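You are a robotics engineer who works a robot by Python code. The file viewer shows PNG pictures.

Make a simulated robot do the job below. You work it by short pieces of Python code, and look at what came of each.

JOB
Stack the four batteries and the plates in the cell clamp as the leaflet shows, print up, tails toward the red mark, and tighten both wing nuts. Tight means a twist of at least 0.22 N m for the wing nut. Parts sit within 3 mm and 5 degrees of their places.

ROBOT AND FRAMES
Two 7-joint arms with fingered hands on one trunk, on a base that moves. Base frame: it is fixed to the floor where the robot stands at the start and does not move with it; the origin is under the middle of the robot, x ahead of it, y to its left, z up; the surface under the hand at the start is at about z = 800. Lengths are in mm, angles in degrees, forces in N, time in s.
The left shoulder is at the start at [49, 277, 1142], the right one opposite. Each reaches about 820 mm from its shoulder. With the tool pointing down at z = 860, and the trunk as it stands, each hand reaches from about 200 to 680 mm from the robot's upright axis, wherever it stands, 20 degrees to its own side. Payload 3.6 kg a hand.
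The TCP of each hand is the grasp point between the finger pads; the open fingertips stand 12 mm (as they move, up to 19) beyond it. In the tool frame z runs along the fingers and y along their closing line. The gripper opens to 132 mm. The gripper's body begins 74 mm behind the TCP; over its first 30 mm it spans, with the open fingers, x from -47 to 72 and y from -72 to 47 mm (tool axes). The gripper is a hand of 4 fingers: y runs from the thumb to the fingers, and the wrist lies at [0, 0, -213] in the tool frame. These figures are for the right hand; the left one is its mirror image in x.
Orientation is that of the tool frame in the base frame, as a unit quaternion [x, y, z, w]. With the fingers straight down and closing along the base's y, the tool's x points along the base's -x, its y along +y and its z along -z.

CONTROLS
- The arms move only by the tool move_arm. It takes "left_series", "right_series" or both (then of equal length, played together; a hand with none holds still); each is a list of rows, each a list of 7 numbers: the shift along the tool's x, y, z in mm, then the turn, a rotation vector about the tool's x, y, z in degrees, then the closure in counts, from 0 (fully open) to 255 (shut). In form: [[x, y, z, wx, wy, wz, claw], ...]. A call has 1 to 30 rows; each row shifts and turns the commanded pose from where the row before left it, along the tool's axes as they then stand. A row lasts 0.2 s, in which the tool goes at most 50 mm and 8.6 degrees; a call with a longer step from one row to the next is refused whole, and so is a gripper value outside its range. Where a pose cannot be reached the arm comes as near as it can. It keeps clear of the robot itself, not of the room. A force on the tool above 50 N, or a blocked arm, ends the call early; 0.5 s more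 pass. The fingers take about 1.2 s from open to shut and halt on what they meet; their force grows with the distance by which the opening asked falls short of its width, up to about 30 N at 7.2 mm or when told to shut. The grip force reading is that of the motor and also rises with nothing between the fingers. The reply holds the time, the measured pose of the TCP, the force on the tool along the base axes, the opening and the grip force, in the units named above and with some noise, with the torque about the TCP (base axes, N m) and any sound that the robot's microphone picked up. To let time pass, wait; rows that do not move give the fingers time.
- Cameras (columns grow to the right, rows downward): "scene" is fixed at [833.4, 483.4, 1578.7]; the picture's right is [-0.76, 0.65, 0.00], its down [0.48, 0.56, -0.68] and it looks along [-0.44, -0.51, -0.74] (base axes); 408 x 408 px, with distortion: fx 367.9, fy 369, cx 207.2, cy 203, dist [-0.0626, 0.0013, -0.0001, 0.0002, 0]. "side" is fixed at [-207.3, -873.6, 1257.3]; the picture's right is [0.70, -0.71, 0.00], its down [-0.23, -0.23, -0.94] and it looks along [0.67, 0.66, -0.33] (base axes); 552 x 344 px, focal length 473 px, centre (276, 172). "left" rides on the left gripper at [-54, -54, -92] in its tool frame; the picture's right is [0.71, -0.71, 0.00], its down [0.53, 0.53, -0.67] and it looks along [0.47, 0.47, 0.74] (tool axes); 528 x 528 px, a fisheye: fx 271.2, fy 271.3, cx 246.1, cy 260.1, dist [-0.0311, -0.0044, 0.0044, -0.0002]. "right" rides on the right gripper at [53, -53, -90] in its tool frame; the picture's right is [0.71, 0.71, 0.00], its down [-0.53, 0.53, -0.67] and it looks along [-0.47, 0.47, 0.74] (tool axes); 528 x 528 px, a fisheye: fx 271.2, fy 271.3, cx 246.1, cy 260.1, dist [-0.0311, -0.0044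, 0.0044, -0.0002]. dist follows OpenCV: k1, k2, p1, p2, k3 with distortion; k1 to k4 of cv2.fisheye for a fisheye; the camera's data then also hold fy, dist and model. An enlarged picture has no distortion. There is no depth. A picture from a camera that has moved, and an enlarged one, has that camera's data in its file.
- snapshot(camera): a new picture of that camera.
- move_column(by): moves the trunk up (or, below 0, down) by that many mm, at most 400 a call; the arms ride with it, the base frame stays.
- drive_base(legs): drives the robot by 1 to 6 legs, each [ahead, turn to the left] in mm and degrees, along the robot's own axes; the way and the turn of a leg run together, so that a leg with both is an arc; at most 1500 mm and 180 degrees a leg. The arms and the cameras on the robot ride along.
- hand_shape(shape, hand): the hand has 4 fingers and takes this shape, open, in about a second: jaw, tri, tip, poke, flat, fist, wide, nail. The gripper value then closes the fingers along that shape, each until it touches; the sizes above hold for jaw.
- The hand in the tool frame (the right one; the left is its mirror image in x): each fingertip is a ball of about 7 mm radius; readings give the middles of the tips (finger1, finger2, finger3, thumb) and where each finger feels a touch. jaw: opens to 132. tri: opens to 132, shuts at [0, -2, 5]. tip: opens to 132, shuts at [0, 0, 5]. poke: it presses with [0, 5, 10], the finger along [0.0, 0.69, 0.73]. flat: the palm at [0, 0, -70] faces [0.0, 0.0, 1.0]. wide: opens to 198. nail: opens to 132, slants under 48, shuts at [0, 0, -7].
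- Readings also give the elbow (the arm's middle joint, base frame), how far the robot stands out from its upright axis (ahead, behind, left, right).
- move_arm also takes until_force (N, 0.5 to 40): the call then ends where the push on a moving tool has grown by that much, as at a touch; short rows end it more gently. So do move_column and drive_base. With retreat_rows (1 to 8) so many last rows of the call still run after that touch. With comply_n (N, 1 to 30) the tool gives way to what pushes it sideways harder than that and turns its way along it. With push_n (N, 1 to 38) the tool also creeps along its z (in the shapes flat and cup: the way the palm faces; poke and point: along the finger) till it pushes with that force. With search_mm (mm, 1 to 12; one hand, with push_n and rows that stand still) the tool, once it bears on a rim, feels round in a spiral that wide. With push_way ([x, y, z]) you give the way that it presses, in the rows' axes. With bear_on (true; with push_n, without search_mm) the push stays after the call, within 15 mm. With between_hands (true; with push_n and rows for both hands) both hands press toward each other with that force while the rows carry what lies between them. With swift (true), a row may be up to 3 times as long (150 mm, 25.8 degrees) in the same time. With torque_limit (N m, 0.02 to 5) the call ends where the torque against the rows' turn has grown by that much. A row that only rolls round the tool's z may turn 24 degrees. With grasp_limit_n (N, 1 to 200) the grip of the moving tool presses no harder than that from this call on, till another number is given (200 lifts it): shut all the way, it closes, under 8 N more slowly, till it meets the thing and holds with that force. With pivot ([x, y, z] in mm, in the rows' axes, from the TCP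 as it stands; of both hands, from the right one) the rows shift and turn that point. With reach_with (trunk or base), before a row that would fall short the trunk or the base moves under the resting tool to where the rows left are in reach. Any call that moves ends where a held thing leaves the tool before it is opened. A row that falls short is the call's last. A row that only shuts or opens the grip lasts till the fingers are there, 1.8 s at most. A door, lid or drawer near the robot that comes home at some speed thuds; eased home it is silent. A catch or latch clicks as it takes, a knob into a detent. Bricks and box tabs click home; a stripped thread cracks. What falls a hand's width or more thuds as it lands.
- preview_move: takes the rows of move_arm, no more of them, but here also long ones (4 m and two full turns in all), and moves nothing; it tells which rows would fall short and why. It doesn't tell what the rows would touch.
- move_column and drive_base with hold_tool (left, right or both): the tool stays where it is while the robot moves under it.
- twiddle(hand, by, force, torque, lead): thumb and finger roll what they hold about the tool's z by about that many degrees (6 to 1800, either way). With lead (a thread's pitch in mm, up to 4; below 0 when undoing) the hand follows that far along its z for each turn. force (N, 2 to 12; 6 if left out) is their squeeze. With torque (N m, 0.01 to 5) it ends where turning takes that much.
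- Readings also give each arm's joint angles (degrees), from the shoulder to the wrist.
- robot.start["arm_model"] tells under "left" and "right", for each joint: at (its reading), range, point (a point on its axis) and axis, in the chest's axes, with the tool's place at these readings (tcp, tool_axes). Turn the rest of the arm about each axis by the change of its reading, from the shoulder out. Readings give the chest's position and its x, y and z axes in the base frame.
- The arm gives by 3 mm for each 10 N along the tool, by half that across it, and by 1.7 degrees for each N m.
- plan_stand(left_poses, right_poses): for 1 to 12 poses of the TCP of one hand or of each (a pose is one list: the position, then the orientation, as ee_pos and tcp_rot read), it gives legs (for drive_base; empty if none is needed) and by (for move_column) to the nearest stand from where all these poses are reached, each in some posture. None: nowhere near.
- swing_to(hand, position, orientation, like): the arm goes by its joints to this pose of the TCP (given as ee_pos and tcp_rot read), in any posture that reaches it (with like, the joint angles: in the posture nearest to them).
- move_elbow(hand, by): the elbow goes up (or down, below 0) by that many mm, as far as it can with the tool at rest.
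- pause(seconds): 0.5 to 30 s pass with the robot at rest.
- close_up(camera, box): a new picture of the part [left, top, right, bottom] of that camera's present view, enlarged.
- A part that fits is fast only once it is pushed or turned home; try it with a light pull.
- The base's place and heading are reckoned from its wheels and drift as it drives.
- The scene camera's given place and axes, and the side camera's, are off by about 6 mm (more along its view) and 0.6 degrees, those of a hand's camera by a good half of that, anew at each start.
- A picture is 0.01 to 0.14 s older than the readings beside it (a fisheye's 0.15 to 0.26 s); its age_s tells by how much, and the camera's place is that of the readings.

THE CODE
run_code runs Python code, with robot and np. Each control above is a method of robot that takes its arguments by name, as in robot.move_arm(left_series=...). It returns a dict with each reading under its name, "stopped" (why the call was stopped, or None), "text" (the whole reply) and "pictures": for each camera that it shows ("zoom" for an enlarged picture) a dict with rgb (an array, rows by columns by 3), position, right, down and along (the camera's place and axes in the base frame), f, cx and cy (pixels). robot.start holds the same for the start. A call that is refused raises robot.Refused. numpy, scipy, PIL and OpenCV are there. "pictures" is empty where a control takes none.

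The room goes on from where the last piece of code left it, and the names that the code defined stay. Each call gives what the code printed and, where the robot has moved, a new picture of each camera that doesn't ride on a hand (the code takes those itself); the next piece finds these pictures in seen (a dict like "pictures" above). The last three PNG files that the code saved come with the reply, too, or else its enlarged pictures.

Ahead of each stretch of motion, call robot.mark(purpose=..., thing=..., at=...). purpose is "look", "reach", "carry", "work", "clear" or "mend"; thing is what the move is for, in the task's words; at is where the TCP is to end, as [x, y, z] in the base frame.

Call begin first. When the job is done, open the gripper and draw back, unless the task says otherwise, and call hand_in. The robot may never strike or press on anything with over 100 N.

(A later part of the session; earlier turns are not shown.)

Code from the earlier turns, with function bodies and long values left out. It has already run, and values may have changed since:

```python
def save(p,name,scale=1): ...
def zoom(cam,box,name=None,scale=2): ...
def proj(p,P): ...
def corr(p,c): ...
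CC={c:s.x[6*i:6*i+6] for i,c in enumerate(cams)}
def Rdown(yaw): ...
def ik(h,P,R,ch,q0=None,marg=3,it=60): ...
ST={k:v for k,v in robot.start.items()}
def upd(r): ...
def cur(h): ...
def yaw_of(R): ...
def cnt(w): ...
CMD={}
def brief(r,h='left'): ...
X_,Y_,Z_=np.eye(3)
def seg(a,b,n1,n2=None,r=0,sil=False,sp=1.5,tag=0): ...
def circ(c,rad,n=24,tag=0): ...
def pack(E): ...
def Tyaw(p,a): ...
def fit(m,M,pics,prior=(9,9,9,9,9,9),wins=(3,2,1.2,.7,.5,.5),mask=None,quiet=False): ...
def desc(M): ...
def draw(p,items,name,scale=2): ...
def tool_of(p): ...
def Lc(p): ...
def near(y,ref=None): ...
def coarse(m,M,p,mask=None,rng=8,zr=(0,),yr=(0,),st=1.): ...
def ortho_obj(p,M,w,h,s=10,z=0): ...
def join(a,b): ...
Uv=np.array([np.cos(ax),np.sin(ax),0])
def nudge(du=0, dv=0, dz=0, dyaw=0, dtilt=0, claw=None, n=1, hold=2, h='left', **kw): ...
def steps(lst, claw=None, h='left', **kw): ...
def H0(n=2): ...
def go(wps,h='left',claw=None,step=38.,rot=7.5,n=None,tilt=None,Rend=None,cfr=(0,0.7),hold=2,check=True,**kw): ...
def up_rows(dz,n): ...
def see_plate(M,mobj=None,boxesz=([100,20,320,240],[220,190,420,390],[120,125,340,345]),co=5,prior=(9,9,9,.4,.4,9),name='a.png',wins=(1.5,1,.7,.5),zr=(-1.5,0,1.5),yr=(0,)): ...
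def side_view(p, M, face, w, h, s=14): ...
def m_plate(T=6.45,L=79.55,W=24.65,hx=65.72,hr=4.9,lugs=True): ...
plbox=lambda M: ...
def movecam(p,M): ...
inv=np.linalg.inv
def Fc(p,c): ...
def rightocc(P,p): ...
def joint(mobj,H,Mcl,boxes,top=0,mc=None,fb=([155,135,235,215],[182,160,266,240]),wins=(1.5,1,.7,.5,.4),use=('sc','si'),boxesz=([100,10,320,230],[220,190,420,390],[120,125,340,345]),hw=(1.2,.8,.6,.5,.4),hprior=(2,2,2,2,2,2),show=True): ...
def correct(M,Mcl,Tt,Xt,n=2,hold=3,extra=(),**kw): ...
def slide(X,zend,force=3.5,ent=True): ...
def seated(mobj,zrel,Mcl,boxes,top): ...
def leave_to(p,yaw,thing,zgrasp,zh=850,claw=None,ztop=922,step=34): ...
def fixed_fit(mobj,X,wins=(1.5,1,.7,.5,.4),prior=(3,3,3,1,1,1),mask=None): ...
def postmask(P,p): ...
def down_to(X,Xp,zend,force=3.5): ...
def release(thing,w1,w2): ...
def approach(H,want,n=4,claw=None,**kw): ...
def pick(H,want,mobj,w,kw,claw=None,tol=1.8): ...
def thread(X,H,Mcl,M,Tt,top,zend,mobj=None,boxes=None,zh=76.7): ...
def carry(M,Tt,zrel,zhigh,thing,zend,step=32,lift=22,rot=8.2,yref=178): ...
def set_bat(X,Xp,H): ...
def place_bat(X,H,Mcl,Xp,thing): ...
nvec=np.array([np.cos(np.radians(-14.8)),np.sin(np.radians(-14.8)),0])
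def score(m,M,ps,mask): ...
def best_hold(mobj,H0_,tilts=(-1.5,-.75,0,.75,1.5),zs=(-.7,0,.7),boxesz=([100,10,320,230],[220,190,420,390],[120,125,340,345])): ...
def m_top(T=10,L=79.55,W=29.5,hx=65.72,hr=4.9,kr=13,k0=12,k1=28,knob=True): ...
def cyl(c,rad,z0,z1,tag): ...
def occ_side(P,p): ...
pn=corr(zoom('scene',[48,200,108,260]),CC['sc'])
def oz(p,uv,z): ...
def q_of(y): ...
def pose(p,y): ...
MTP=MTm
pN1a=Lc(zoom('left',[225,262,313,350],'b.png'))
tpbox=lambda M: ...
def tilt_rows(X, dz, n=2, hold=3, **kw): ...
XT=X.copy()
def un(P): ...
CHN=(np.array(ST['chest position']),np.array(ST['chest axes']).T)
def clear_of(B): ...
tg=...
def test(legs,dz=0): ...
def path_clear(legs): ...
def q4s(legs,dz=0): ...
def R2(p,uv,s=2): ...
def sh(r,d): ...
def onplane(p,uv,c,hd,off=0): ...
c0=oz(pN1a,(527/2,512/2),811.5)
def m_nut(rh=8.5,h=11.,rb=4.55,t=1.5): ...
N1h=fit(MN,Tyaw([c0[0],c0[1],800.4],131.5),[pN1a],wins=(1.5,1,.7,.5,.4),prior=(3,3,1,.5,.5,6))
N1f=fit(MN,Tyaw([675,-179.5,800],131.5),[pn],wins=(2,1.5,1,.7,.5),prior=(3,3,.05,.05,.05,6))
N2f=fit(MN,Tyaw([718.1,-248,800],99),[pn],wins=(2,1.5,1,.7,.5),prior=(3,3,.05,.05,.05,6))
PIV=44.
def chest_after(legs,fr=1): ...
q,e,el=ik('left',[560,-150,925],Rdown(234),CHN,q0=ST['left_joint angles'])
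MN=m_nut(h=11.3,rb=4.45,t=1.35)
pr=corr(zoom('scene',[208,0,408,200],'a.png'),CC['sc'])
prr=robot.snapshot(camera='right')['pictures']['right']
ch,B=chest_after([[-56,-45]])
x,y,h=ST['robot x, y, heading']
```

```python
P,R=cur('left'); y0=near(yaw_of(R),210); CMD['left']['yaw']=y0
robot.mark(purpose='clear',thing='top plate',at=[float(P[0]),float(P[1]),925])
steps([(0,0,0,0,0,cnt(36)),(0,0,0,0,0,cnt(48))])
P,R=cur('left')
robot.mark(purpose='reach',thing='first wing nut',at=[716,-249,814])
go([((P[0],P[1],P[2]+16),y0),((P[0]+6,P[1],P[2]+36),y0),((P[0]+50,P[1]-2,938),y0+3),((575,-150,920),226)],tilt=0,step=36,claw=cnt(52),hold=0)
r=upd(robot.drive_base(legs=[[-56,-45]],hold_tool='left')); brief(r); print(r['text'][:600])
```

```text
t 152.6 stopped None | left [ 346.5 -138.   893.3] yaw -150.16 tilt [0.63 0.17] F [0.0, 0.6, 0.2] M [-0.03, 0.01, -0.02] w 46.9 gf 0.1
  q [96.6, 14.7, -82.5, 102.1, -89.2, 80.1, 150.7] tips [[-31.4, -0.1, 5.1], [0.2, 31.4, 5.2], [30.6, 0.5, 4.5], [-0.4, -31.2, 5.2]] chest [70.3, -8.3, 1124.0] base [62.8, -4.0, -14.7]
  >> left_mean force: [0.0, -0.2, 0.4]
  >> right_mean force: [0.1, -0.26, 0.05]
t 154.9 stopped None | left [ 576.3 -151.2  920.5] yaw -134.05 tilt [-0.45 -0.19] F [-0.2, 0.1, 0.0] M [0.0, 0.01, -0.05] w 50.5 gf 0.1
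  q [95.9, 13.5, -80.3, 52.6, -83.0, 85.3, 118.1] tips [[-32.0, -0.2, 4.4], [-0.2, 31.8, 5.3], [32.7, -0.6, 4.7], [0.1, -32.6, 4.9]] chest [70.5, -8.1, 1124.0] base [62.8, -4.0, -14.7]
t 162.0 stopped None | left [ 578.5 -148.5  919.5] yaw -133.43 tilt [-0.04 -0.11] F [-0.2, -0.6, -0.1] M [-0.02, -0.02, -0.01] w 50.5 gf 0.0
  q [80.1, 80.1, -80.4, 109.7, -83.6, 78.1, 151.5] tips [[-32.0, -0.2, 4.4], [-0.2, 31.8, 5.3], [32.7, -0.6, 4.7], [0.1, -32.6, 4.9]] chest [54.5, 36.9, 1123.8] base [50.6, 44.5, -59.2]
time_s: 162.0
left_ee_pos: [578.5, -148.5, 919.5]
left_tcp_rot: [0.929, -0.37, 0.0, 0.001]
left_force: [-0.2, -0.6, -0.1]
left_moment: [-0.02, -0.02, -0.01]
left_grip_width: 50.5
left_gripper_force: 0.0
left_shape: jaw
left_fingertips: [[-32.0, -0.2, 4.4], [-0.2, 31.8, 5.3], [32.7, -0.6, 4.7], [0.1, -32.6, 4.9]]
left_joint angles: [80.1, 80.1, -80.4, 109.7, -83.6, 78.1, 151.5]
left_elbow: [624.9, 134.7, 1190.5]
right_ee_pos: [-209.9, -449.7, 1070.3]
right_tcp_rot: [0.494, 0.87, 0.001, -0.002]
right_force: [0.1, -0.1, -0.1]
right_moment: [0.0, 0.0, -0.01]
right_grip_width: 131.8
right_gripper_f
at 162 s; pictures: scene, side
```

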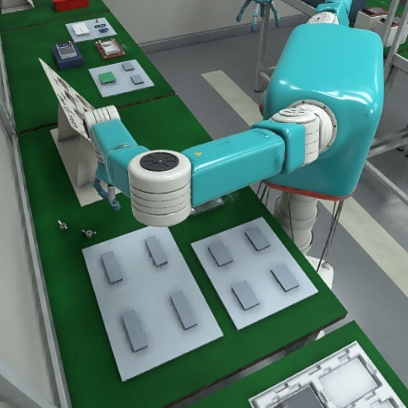

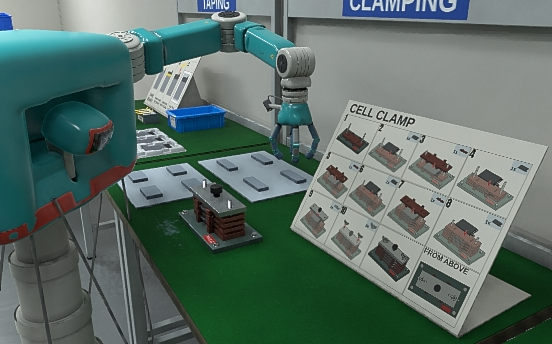

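```python
CHN=(np.array(ST['chest position']),np.array(ST['chest axes']).T); CMD['left']['yaw']=226.5
print(r['text'][600:]); print('clear',clear_of(Tyaw([50.6,44.5,0],-59.2)))
zoom('scene',[220,160,360,300],'b.png'); zoom('side',[40,160,240,344],'c.png')
pf=Lc(robot.snapshot(camera='left')['pictures']['left'])
draw(pf,[(MN,N1f,(255,255,0)),(MN,N2f,(255,255,0)),(MTP,Tyaw([350.2,-139.3,822.45],75.22)@XT,(255,0,255))],'a.png')
```

```text
orce: 0.0
right_shape: jaw
right_fingertips: [[71.9, 0.3, 5.2], [0.0, 72.5, 4.8], [-72.2, 0.3, 5.0], [0.7, -73.1, 5.8]]
right_joint angles: [67.1, 120.1, -52.4, 121.0, 117.6, -92.0, -67.2]
right_elbow: [-426.7, -258.4, 1262.0]
trunk travel left (down, up): [-402.0, 274.0]
robot x, y, heading: [50.6, 44.5, -59.2]
stands out: [498.0, 261.0, 612.0, 639.0]
chest position: [54.5, 36.9, 1123.8]
chest axes: [[0.5114, -0.8585, -0.0378], [0.8591, 0.5118, 0.0], [0.0193, -0.0325, 0.9993]]
clear 4.770918336065392
at 162 s; pictures: b.png, c.png, a.png
```

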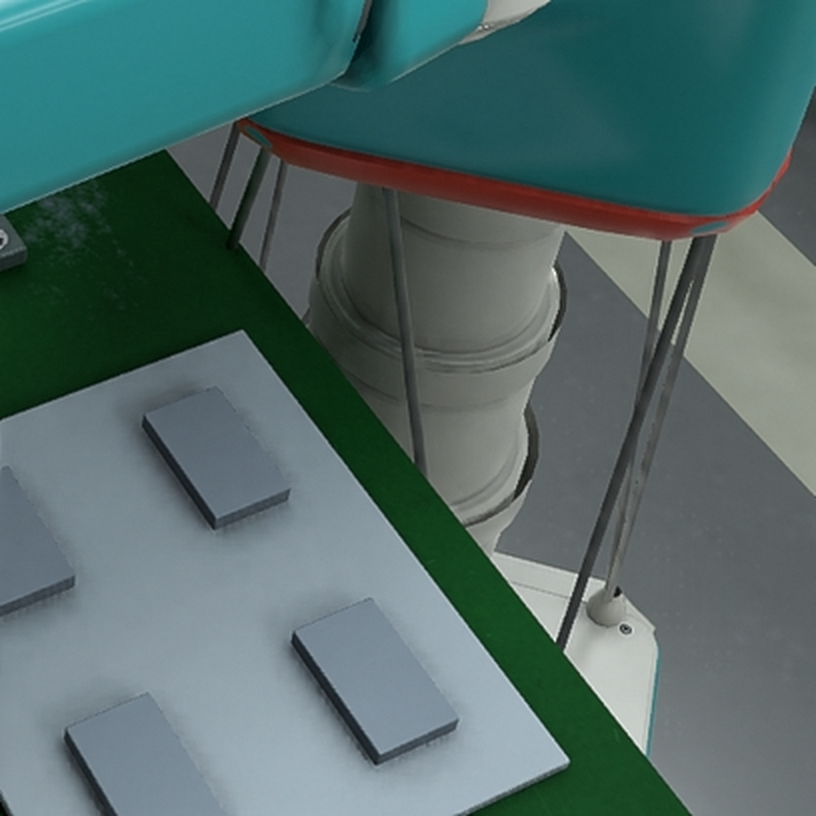

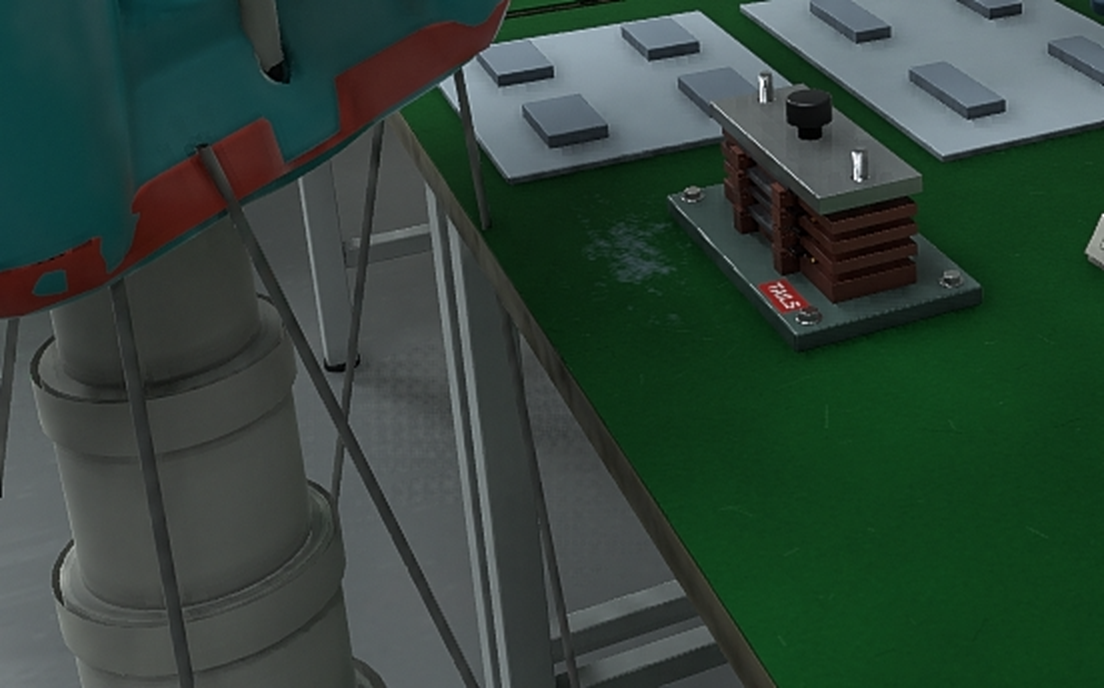

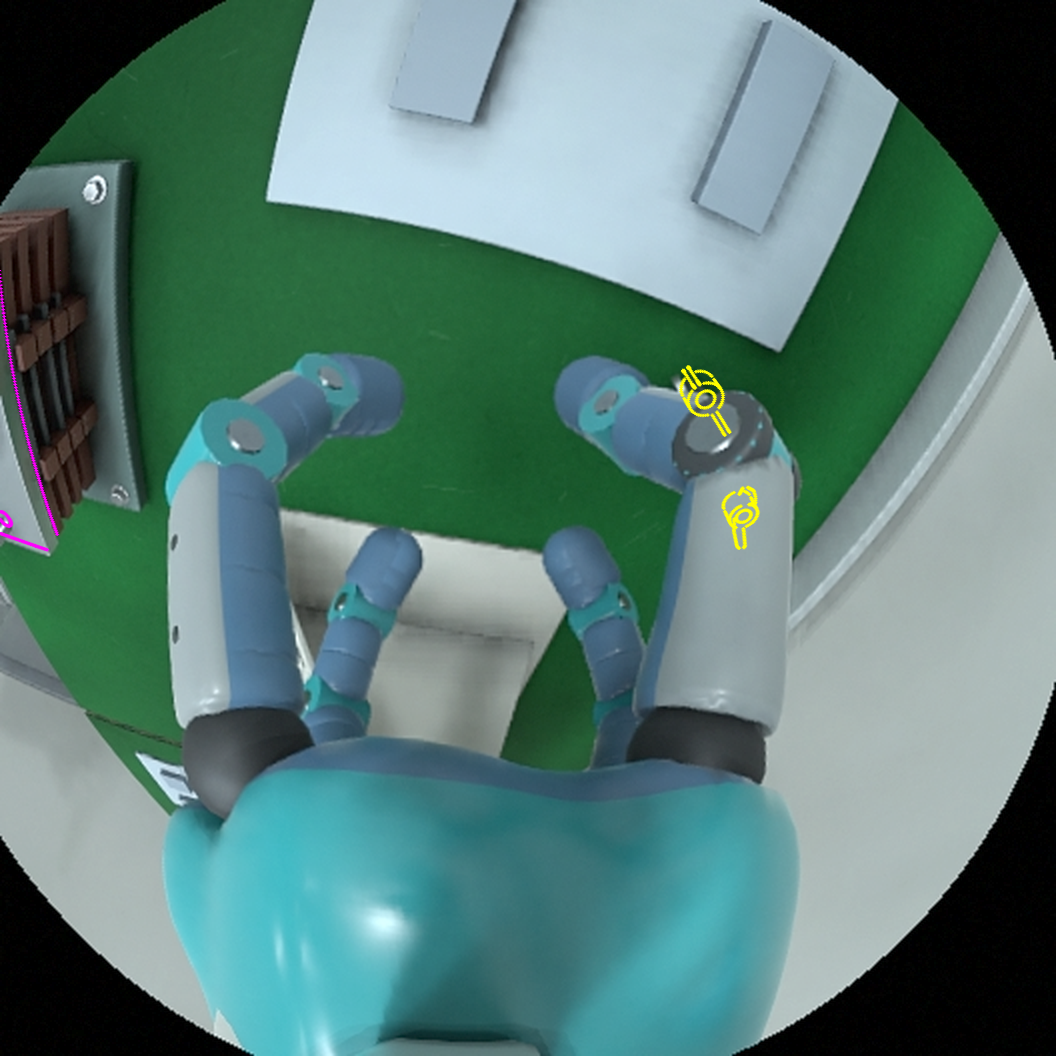

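```python
pa=corr(zoom('scene',[245,180,285,220],'a.png'),CC['sc']); pb=corr(zoom('side',[105,175,165,235],'b.png'),CC['si'])
p1=corr(zoom('scene',[220,160,360,300]),CC['sc']); p2=corr(zoom('side',[40,160,240,344]),CC['si'])
print(un(oz(p1,(233/2,247/2),800)),un(oz(p2,(486/2,228/2),800)))
print('edge',un(oz(p1,(262/2,268/2),800)),un(oz(p1,(167/2,152/2),800)),un(oz(p2,(486/2,248/2),800)),un(oz(p2,(610/2,440/2),800)))
```

```text
[220.2  89.3 800. ] [218.5  85.2 800. ]
edge [214.5 107.9 800. ] [216.   15.2 800. ] [211.8  58.  800. ] [ 211.3 -177.5  800. ]
at 162 s; pictures: a.png, b.png
```

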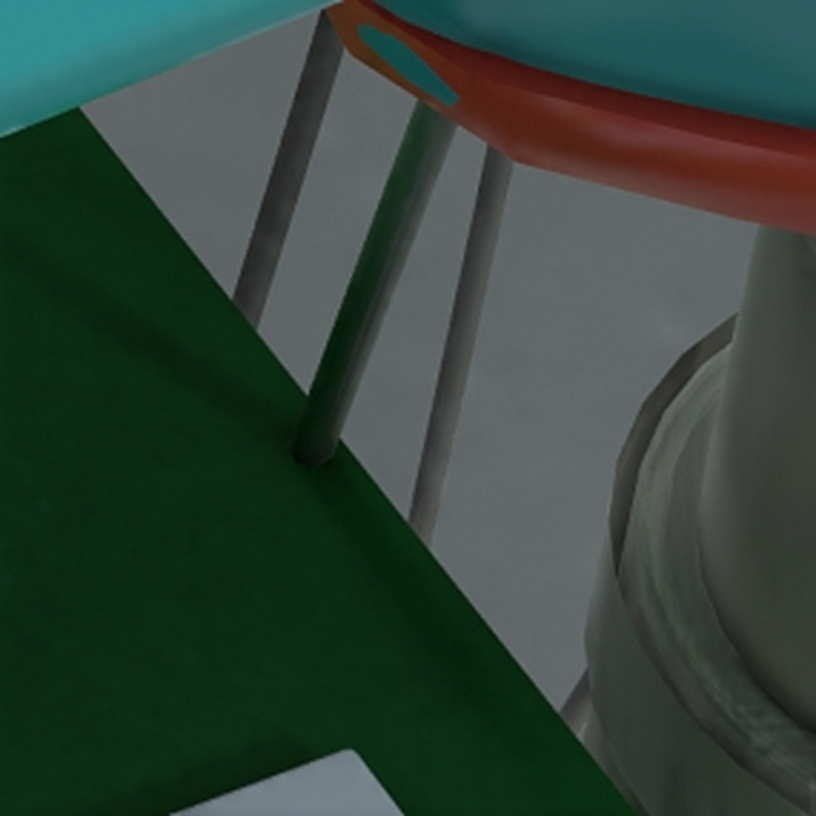

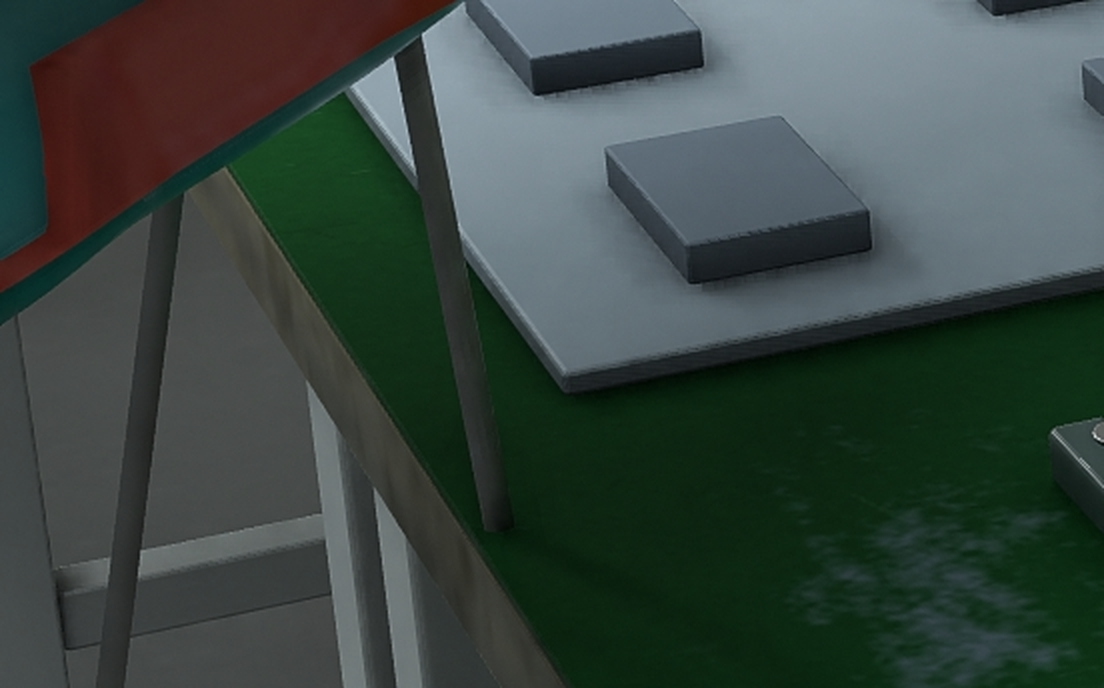

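```python
P,R=cur('left')
robot.mark(purpose='mend',thing='base clear of the bench edge',at=[float(v) for v in P])
r=upd(robot.drive_base(legs=[[-34,-5]],hold_tool='left')); brief(r)
CHN=(np.array(ST['chest position']),np.array(ST['chest axes']).T)
x,y,h=ST['robot x, y, heading']; print(un([x,y,0]),h,clear_of(Tyaw([x,y,0],h)))
zoom('scene',[245,180,305,240],'a.png'); zoom('side',[85,175,165,255],'b.png')
for nm,p,y in (('N2',[716,-249,813],234),('N2h',[716,-249,850],234),('A',tg['A'],150),('B',tg['B'],150)):
    q,e,el=ik('left',p,Rdown(y),CHN,q0=[80,50,-80,70,-85,75,100],marg=0.5); print(nm,y,q.round(0),round(e,1),el.round(0))
```

```text
t 164.0 stopped None | left [ 580.9 -150.7  919.9] yaw -133.54 tilt [ 0.06 -0.15] F [-0.2, 0.0, 0.5] M [-0.01, -0.03, -0.01] w 50.5 gf 0.1
  q [78.5, 83.5, -80.1, 107.2, -82.9, 77.7, 150.3] tips [[-32.0, -0.2, 4.4], [-0.2, 31.8, 5.3], [32.7, -0.6, 4.7], [0.1, -32.6, 4.9]] chest [43.2, 66.9, 1123.7] base [39.5, 68.0, -64.1]
[20.8 75.8  0. ] -64.1 20.53949673787298
N2 234 [ 72.  52. -81.  42. -81.  75. 121.] 0.1 [ 579.   -4. 1098.]
N2h 234 [ 75.  56. -81.  46. -81.  78. 122.] 0.1 [ 585.    3. 1119.]
A 150 [ 85.  50. -83. 118. -92.  79. 120.] 0.0 [ 560.  -36. 1155.]
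B 150 [  46.   57.  -45.  144. -102.  106.  121.] 0.3 [ 596.   82. 1025.]
at 164 s; pictures: scene, side, a.png, b.png
```

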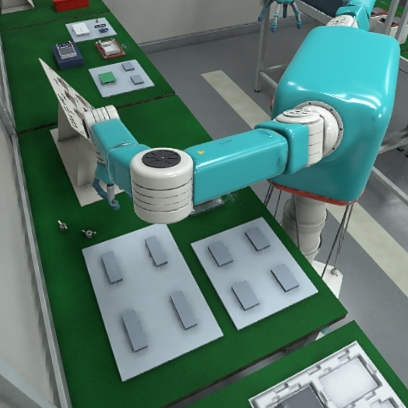

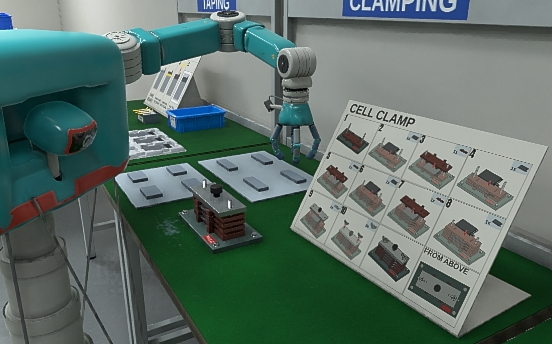

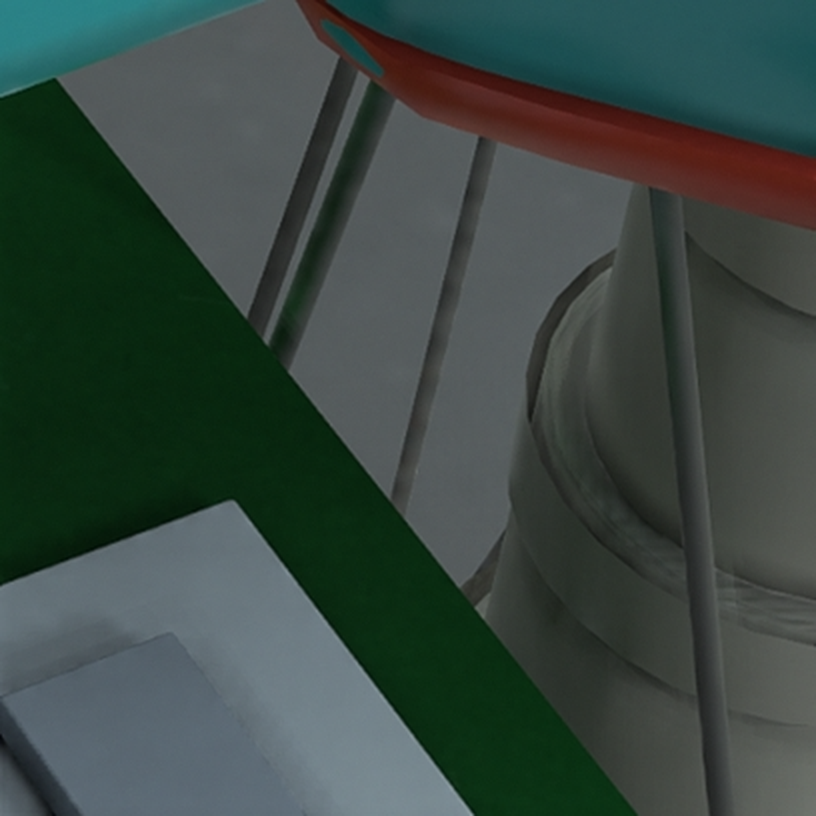

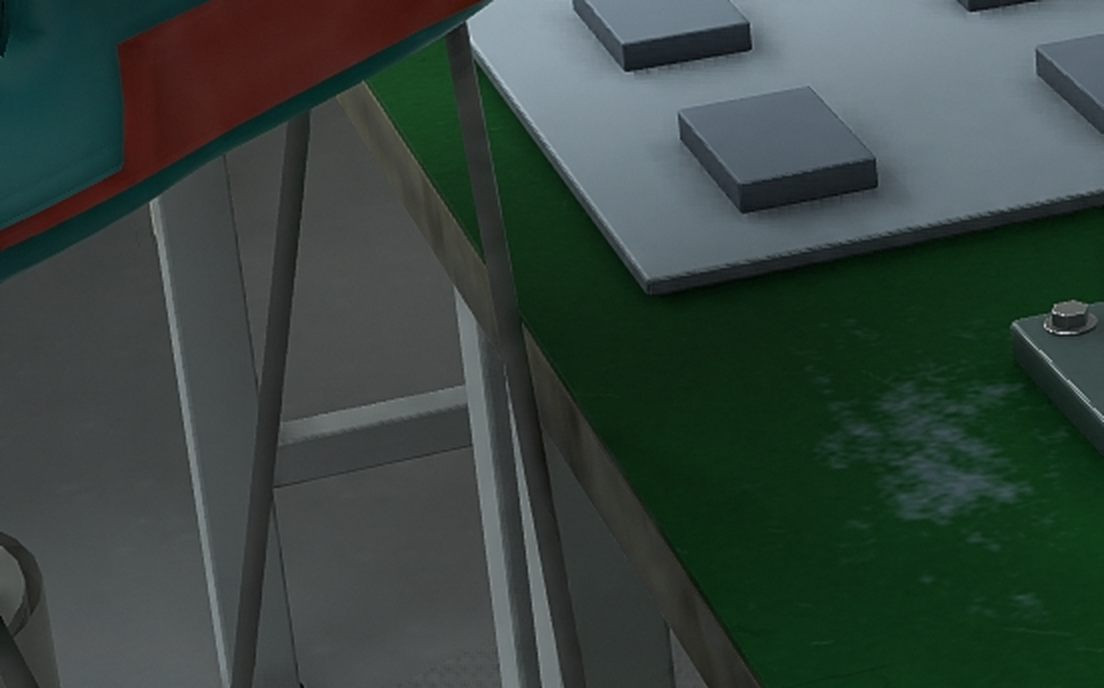

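```python
def nu(n,u,z): return np.r_[n*np.array(nvec[:2])+u*np.array(Uv[:2]),z]
CMD['left']['yaw']=226.5
robot.mark(purpose='reach',thing='first wing nut',at=[716,-249,814])
go([(nu(690,-6,900),230),(nu(745,-42,868),233.5),((716.5,-249.5,846),234.5)],tilt=0,step=34,claw=cnt(50),hold=3)
def nut_pics(M,half=44):
    pf=Lc(robot.snapshot(camera='left')['pictures']['left']); c=proj(pf,(M@[0,0,9,1])[:3])[0]
    b=[int(c[0]-half),int(c[1]-half),int(c[0]+half),int(c[1]+half)]
    return pf,Lc(zoom('left',b))
pf,pz=nut_pics(N2f,50)
draw(pz,[(MN,N2f,(255,255,0))],'b.png'); draw(pf,[(MN,N2f,(255,255,0)),(MN,N1f,(255,255,0))],'a.png')
```

```text
t 166.0 stopped None | left [ 714.4 -250.8  843.4] yaw -125.75 tilt [-0.33  0.11] F [-0.4, -0.4, -1.8] M [0.01, 0.02, -0.02] w 48.8 gf 0.1
  q [74.6, 55.6, -80.5, 46.1, -81.2, 77.7, 122.9] tips [[-30.9, -0.1, 5.5], [0.4, 31.2, 4.9], [32.0, -0.2, 5.6], [0.1, -30.6, 4.5]] chest [43.4, 66.4, 1123.7] base [39.5, 68.0, -64.1]
  >> left_mean force: [0.06, 0.35, 0.14]
  >> right_mean force: [-0.22, -0.11, -0.07]
at 166 s; pictures: scene, side, b.png, a.png
```

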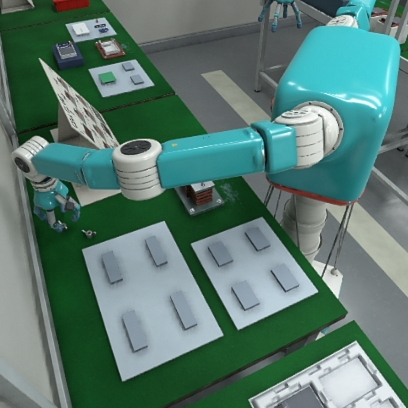

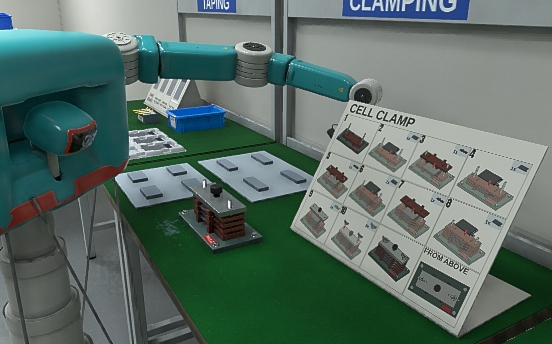

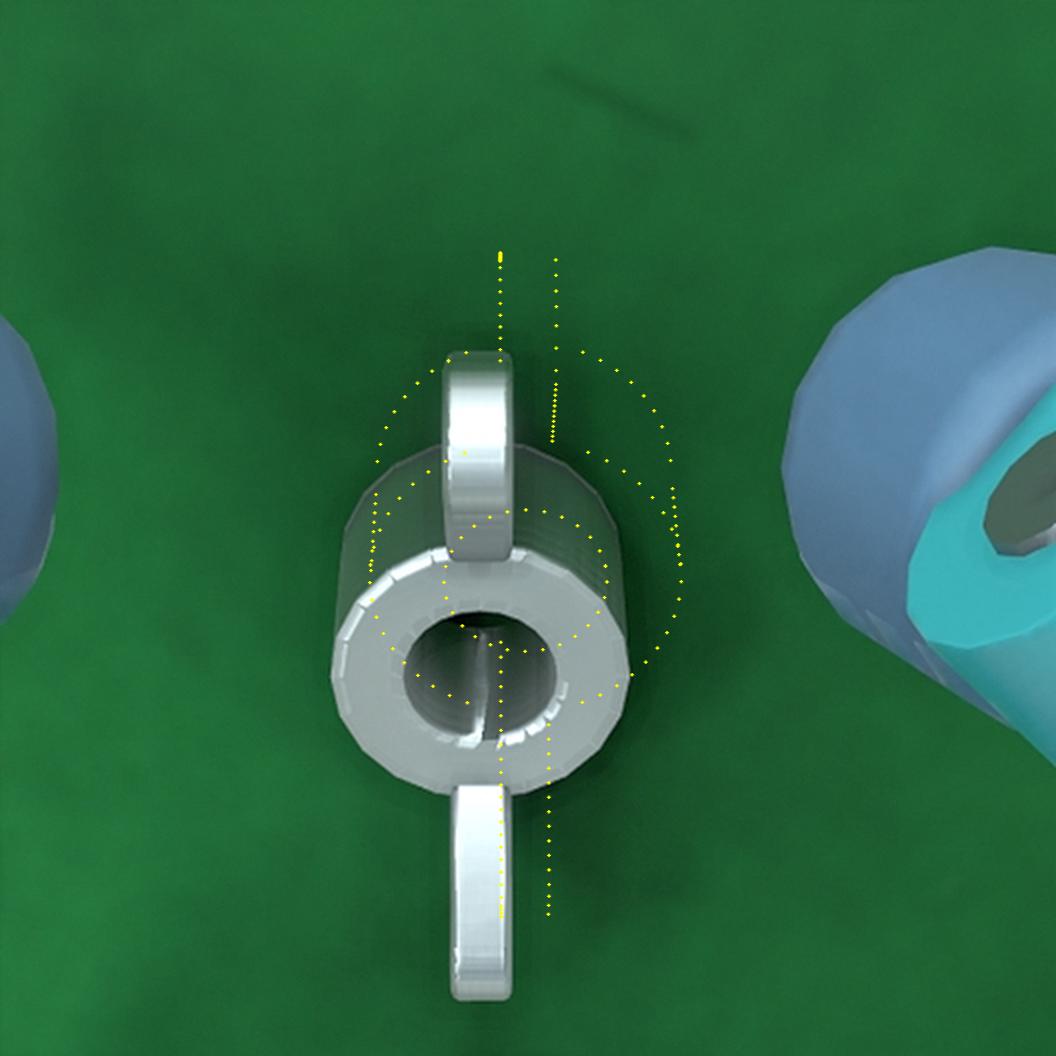

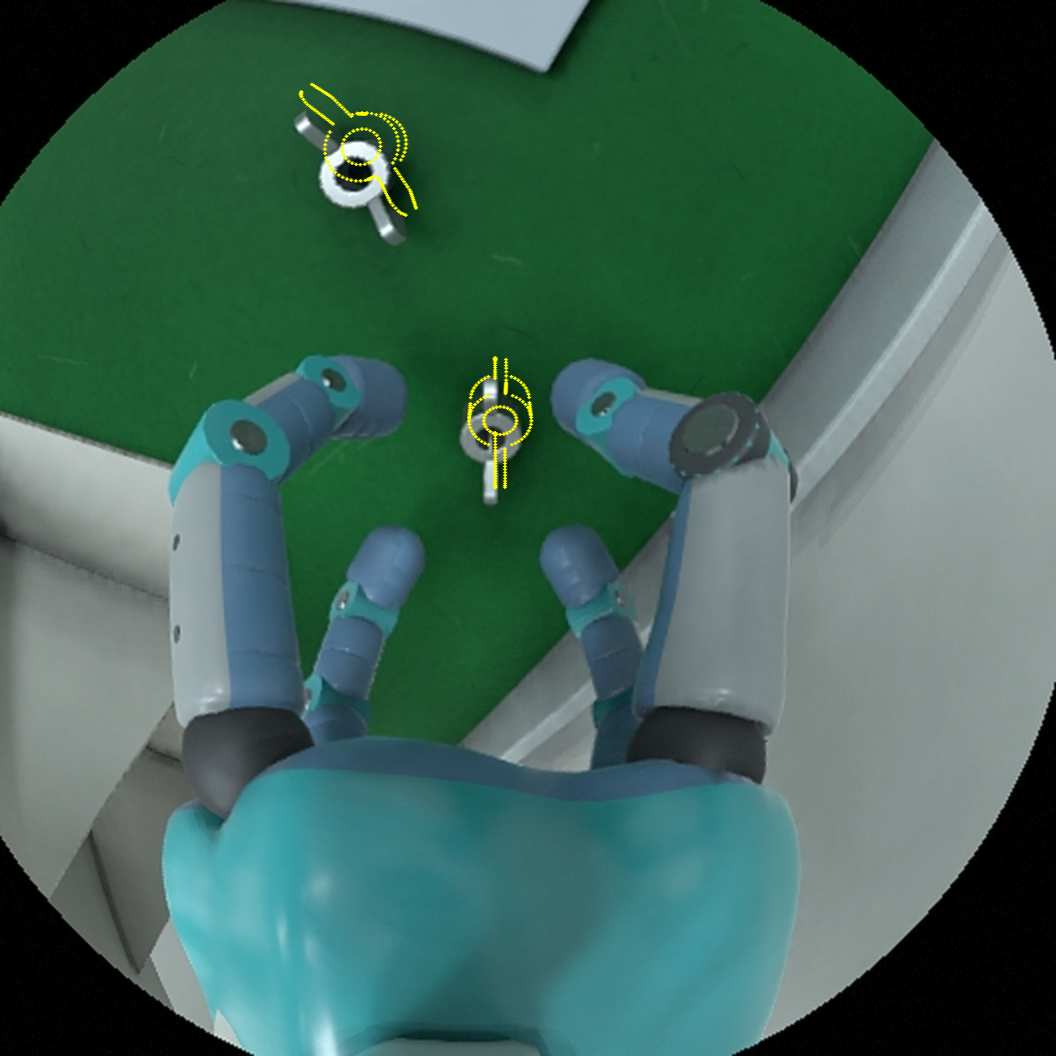

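```python
def m_nut(rh=8.4,h=11.3,rb=4.3,t=1.6,bottom=True):
    E=[]
    for a in np.arange(48)*2*np.pi/48:
        e=np.array([np.cos(a),np.sin(a),0]); tt=np.array([-np.sin(a),np.cos(a),0])
        if abs(e[1])>0.3:
            E.append((rh*e+h*Z_,tt,Z_,e,0,True,1))
            if bottom: E.append((rh*e,tt,-Z_,e,0,True,3))
    E+=circ((0,0,h-.3),rb,28,tag=2)
    if bottom:
        for s in (1,-1): E+=seg((0,0,1),(0,0,h-1),X_,-X_,s*rh,False,sp=1,tag=4)
    O=[(8.6,3.1),(16,6),(20,14),(18.4,17.2),(15.7,18.4),(8.6,11.7)]
    for s in (1,-1):
        for (a,b) in zip(O[:-1],O[1:]):
            d=np.array(b)-a; n=np.array([s*d[1],0,-d[0]])/np.linalg.norm(d)
            if a[1]<10 and not bottom: continue
            for y in (1,-1): E+=seg((s*a[0],y*t,a[1]),(s*b[0],y*t,b[1]),y*Y_,n,0,True,sp=.8,tag=5 if s>0 else 6)
    return pack(E)
MN=m_nut()
c=oz(pz,(481/2,675/2),811.3); g=Tyaw([c[0],c[1],800],99.5)
N2h=fit(MN,g,[pz],wins=(1,.7,.5,.4),prior=(3,3,3,.3,.3,4)); print(desc(N2h)); draw(pz,[(MN,N2h,(255,255,0))],'a.png')
g1=N2h@inv(N2f)@N1f; _,pz1=nut_pics(g1,50)
g1=coarse(MN,g1,pz1,None,rng=3,zr=(0,)) if False else g1
N1h=fit(MN,g1,[pz1],wins=(2,1.5,1,.7,.5,.4),prior=(3,3,3,.3,.3,4)); print(desc(N1h)); draw(pz1,[(MN,N1h,(255,255,0))],'b.png')
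print('sep',np.linalg.norm(N1h[:2,3]-N2h[:2,3]),np.linalg.norm(N1f[:2,3]-N2f[:2,3]))
Tt=tool_of(pz); print('tool',Tt[:3,3],'in tool',desc(inv(Tt)@N2h))
```

```text
n 174 mad 0.07 {1: (20, -0.04), 2: (28, -0.03), 3: (18, 0.16), 4: (18, 0.02), 5: (60, 0.02), 6: (30, 0.11)}
p [ 716.65 -254.63  799.71] yaw 99.01 tilt(u,v up) [0.13 0.06]
   n 150 mad 0.08 {1: (21, -0.09), 2: (26, 0.01), 3: (17, -0.07), 4: (14, 0.16), 5: (33, 0.04), 6: (39, 0.15)}
p [ 674.2  -185.96  800.16] yaw 131.86 tilt(u,v up) [ 0.1  -0.13]
sep 80.73209353196046 81.23639472038097
tool [ 714.43 -250.11  844.21] in tool p [ 4.7   2.31 44.47] yaw -134.66 tilt(u,v up) [0.04 0.25]
at 166 s; pictures: a.png, b.png
```

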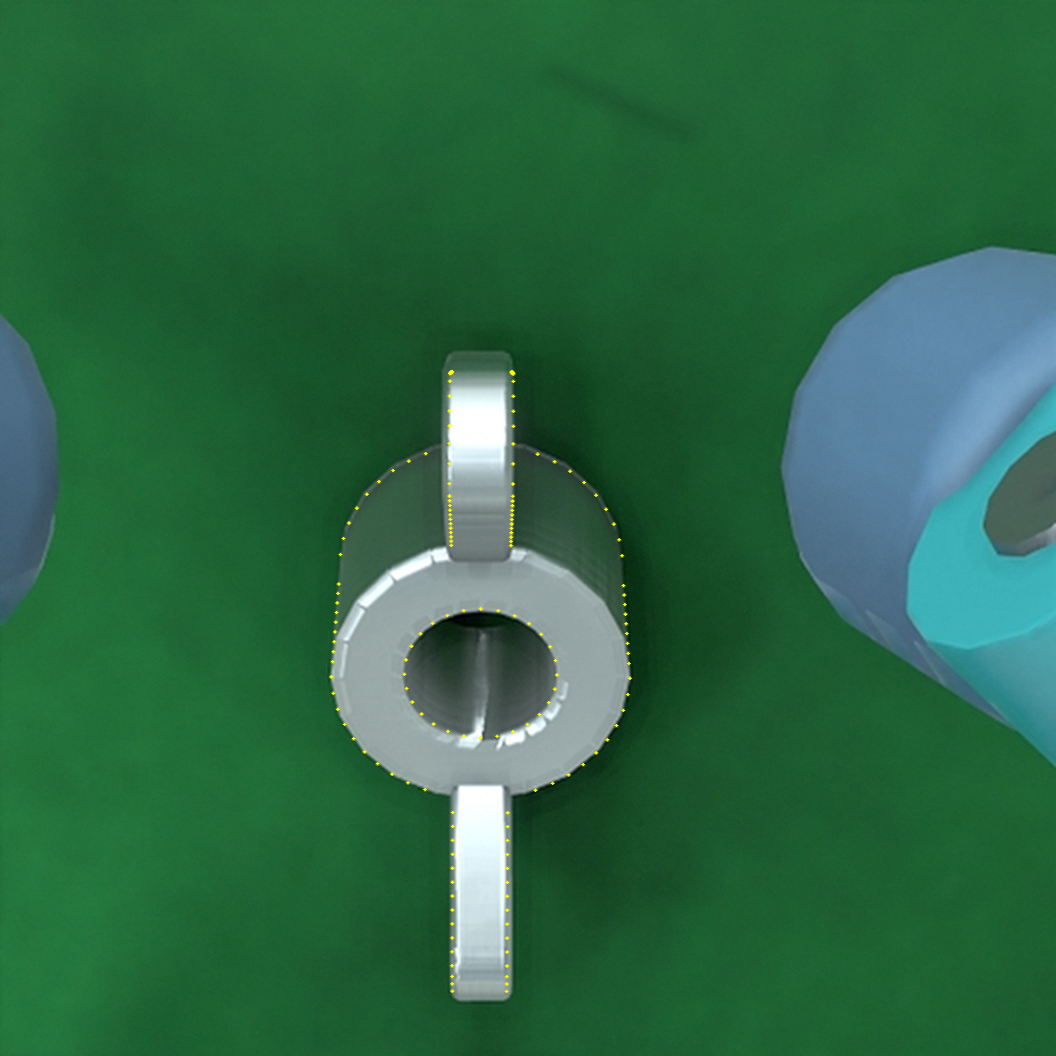

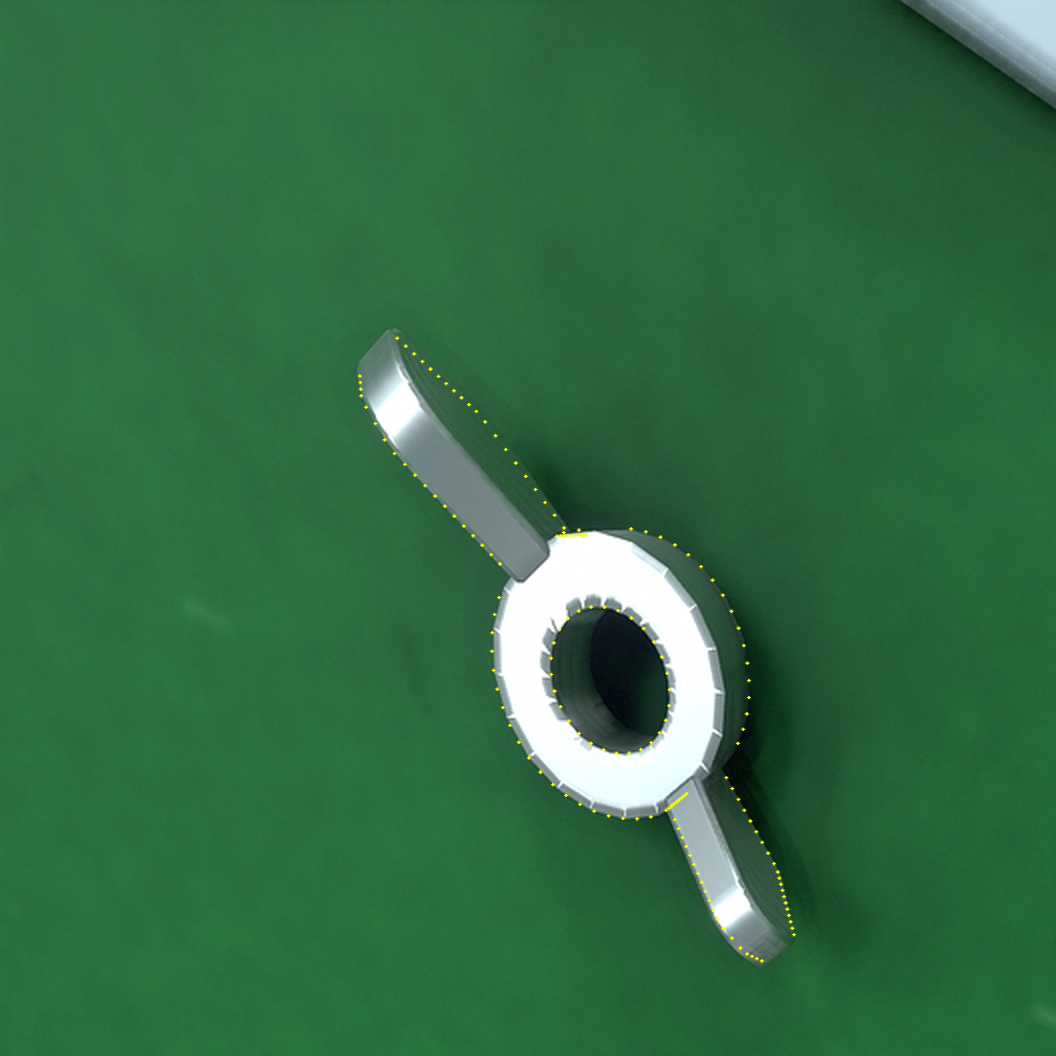

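```python
def see_nut(Hg,wins=(1.5,1,.7,.5,.4),prior=(3,3,3,.3,.3,4),m=None,mask=None,name='a.png',half=56,extra=()):
    m=m or MN
    pf=Lc(robot.snapshot(camera='left')['pictures']['left']); M=tool_of(pf)@Hg
    c=proj(pf,(M@[0,0,9,1])[:3])[0]; pz=Lc(zoom('left',[int(c[0]-half),int(c[1]-half),int(c[0]+half),int(c[1]+half)])); Tt=tool_of(pz)
    M=fit(m,Tt@Hg,[pz],wins=wins,prior=prior,mask=mask); H=inv(Tt)@M
    print('nut',desc(M),'\nin tool',desc(H),'tool',Tt[:3,3]); draw(pz,[(m,M,(255,255,0))]+list(extra),name); return M,H,Tt,pf
H=inv(Tt)@N2h
want=np.array([0.4,0.7,13.3])
approach(H,want,claw=cnt(42),until_force=3)
H1=H.copy(); H1[:3,3]=want
M,H,Tt,pf=see_nut(H1)
```

```text
t 167.9 stopped None | left [ 717.2 -253.4  814.1] yaw -125.75 tilt [-0.25 -0.04] F [0.4, 0.3, -0.5] M [-0.02, 0.0, 0.0] w 42.3 gf 0.1
  q [72.4, 51.3, -80.5, 39.4, -81.1, 75.5, 119.6] tips [[-26.6, -0.5, 4.2], [0.7, 27.1, 5.2], [27.5, -0.2, 4.3], [0.4, -28.0, 4.8]] chest [43.3, 66.5, 1123.7] base [39.5, 68.0, -64.1]
  >> left_mean force: [0.04, -0.09, 0.03]
  >> right_mean force: [0.09, -0.4, 0.12]
   n 159 mad 0.08 {1: (21, -0.04), 2: (28, -0.02), 3: (17, 0.07), 4: (18, -0.07), 5: (39, 0.02), 6: (36, 0.03)}
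nut p [ 716.79 -253.68  801.35] yaw 100.00 tilt(u,v up) [ 0.   -0.09] 
in tool p [-0.9  0.5 13.7] yaw -135.67 tilt(u,v up) [-0.01  0.31] tool [ 717.86 -253.79  815.04]
at 168 s; pictures: scene, side, a.png
```

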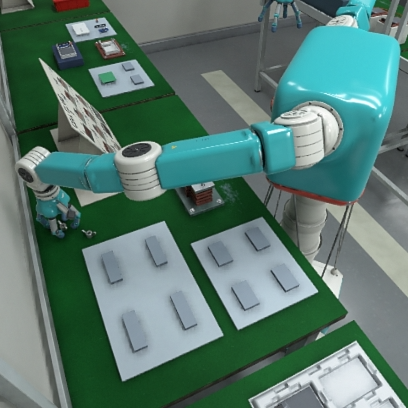

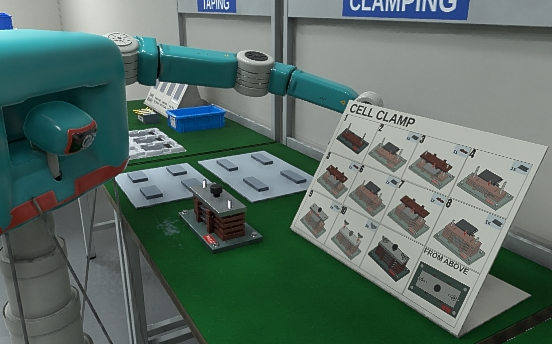

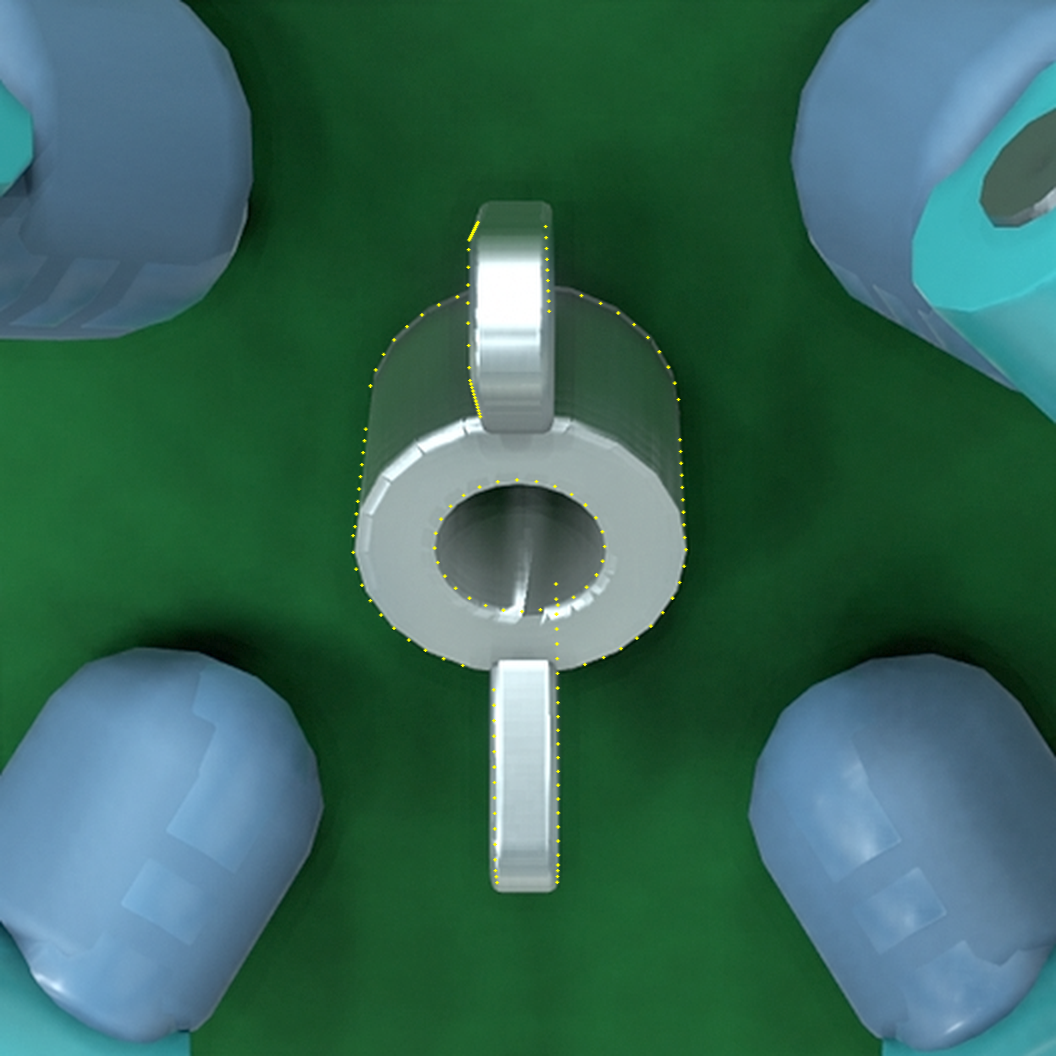

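```python
c=cnt(8); print(c,cnt(17),cnt(46))
r=upd(robot.move_arm(left_series=[[-0.9,-0.1,0.2,0,0,0,cnt(30)]]+[[0,0,0,0,0,0,c]]*4,grasp_limit_n=12)); CMD['left']['claw']=c; brief(r)
MNt=m_nut(bottom=False)
H1=H.copy(); H1[:3,3]=[0.4,0.7,12.8]
M,H,Tt,pf=see_nut(H1,m=MNt,prior=(3,3,3,2,2,6),wins=(2,1.5,1,.7,.5,.4))
save(pf,'b.png',2)
```

```text
240.0 222.0 166.0
t 169.9 stopped None | left [ 715.9 -253.2  813.2] yaw -125.64 tilt [-0.22  0.07] F [0.2, -0.8, -0.4] M [0.0, -0.01, 0.01] w 15.6 gf 11.7
  q [72.3, 51.5, -80.6, 39.9, -81.2, 75.3, 120.0] tips [[-12.0, 0.1, 4.0], [0.8, 12.4, 4.2], [12.4, -0.6, 4.8], [0.1, -12.4, 4.1]] chest [43.4, 66.5, 1123.7] base [39.5, 68.0, -64.1]
  >> left_mean force: [-0.04, 0.16, 0.2]
  >> left_touch: [[-8.1, 1.3, 4.2], [1.2, 8.1, 3.9], [8.8, -0.8, 4.5], [-0.9, -7.5, 4.4]]
  >> right_mean force: [0.0, -0.28, 0.2]
   n 55 mad 0.04 {1: (1, -0.02), 2: (28, -0.01), 5: (12, 0.03), 6: (14, -0.05)}
nut p [ 714.18 -254.33  800.33] yaw 97.19 tilt(u,v up) [0.46 0.06] 
in tool p [ 0.1   0.66 12.86] yaw -132.92 tilt(u,v up) [-0.36  0.35] tool [ 714.58 -253.75  813.19]
at 170 s; pictures: scene, side, a.png, b.png
```

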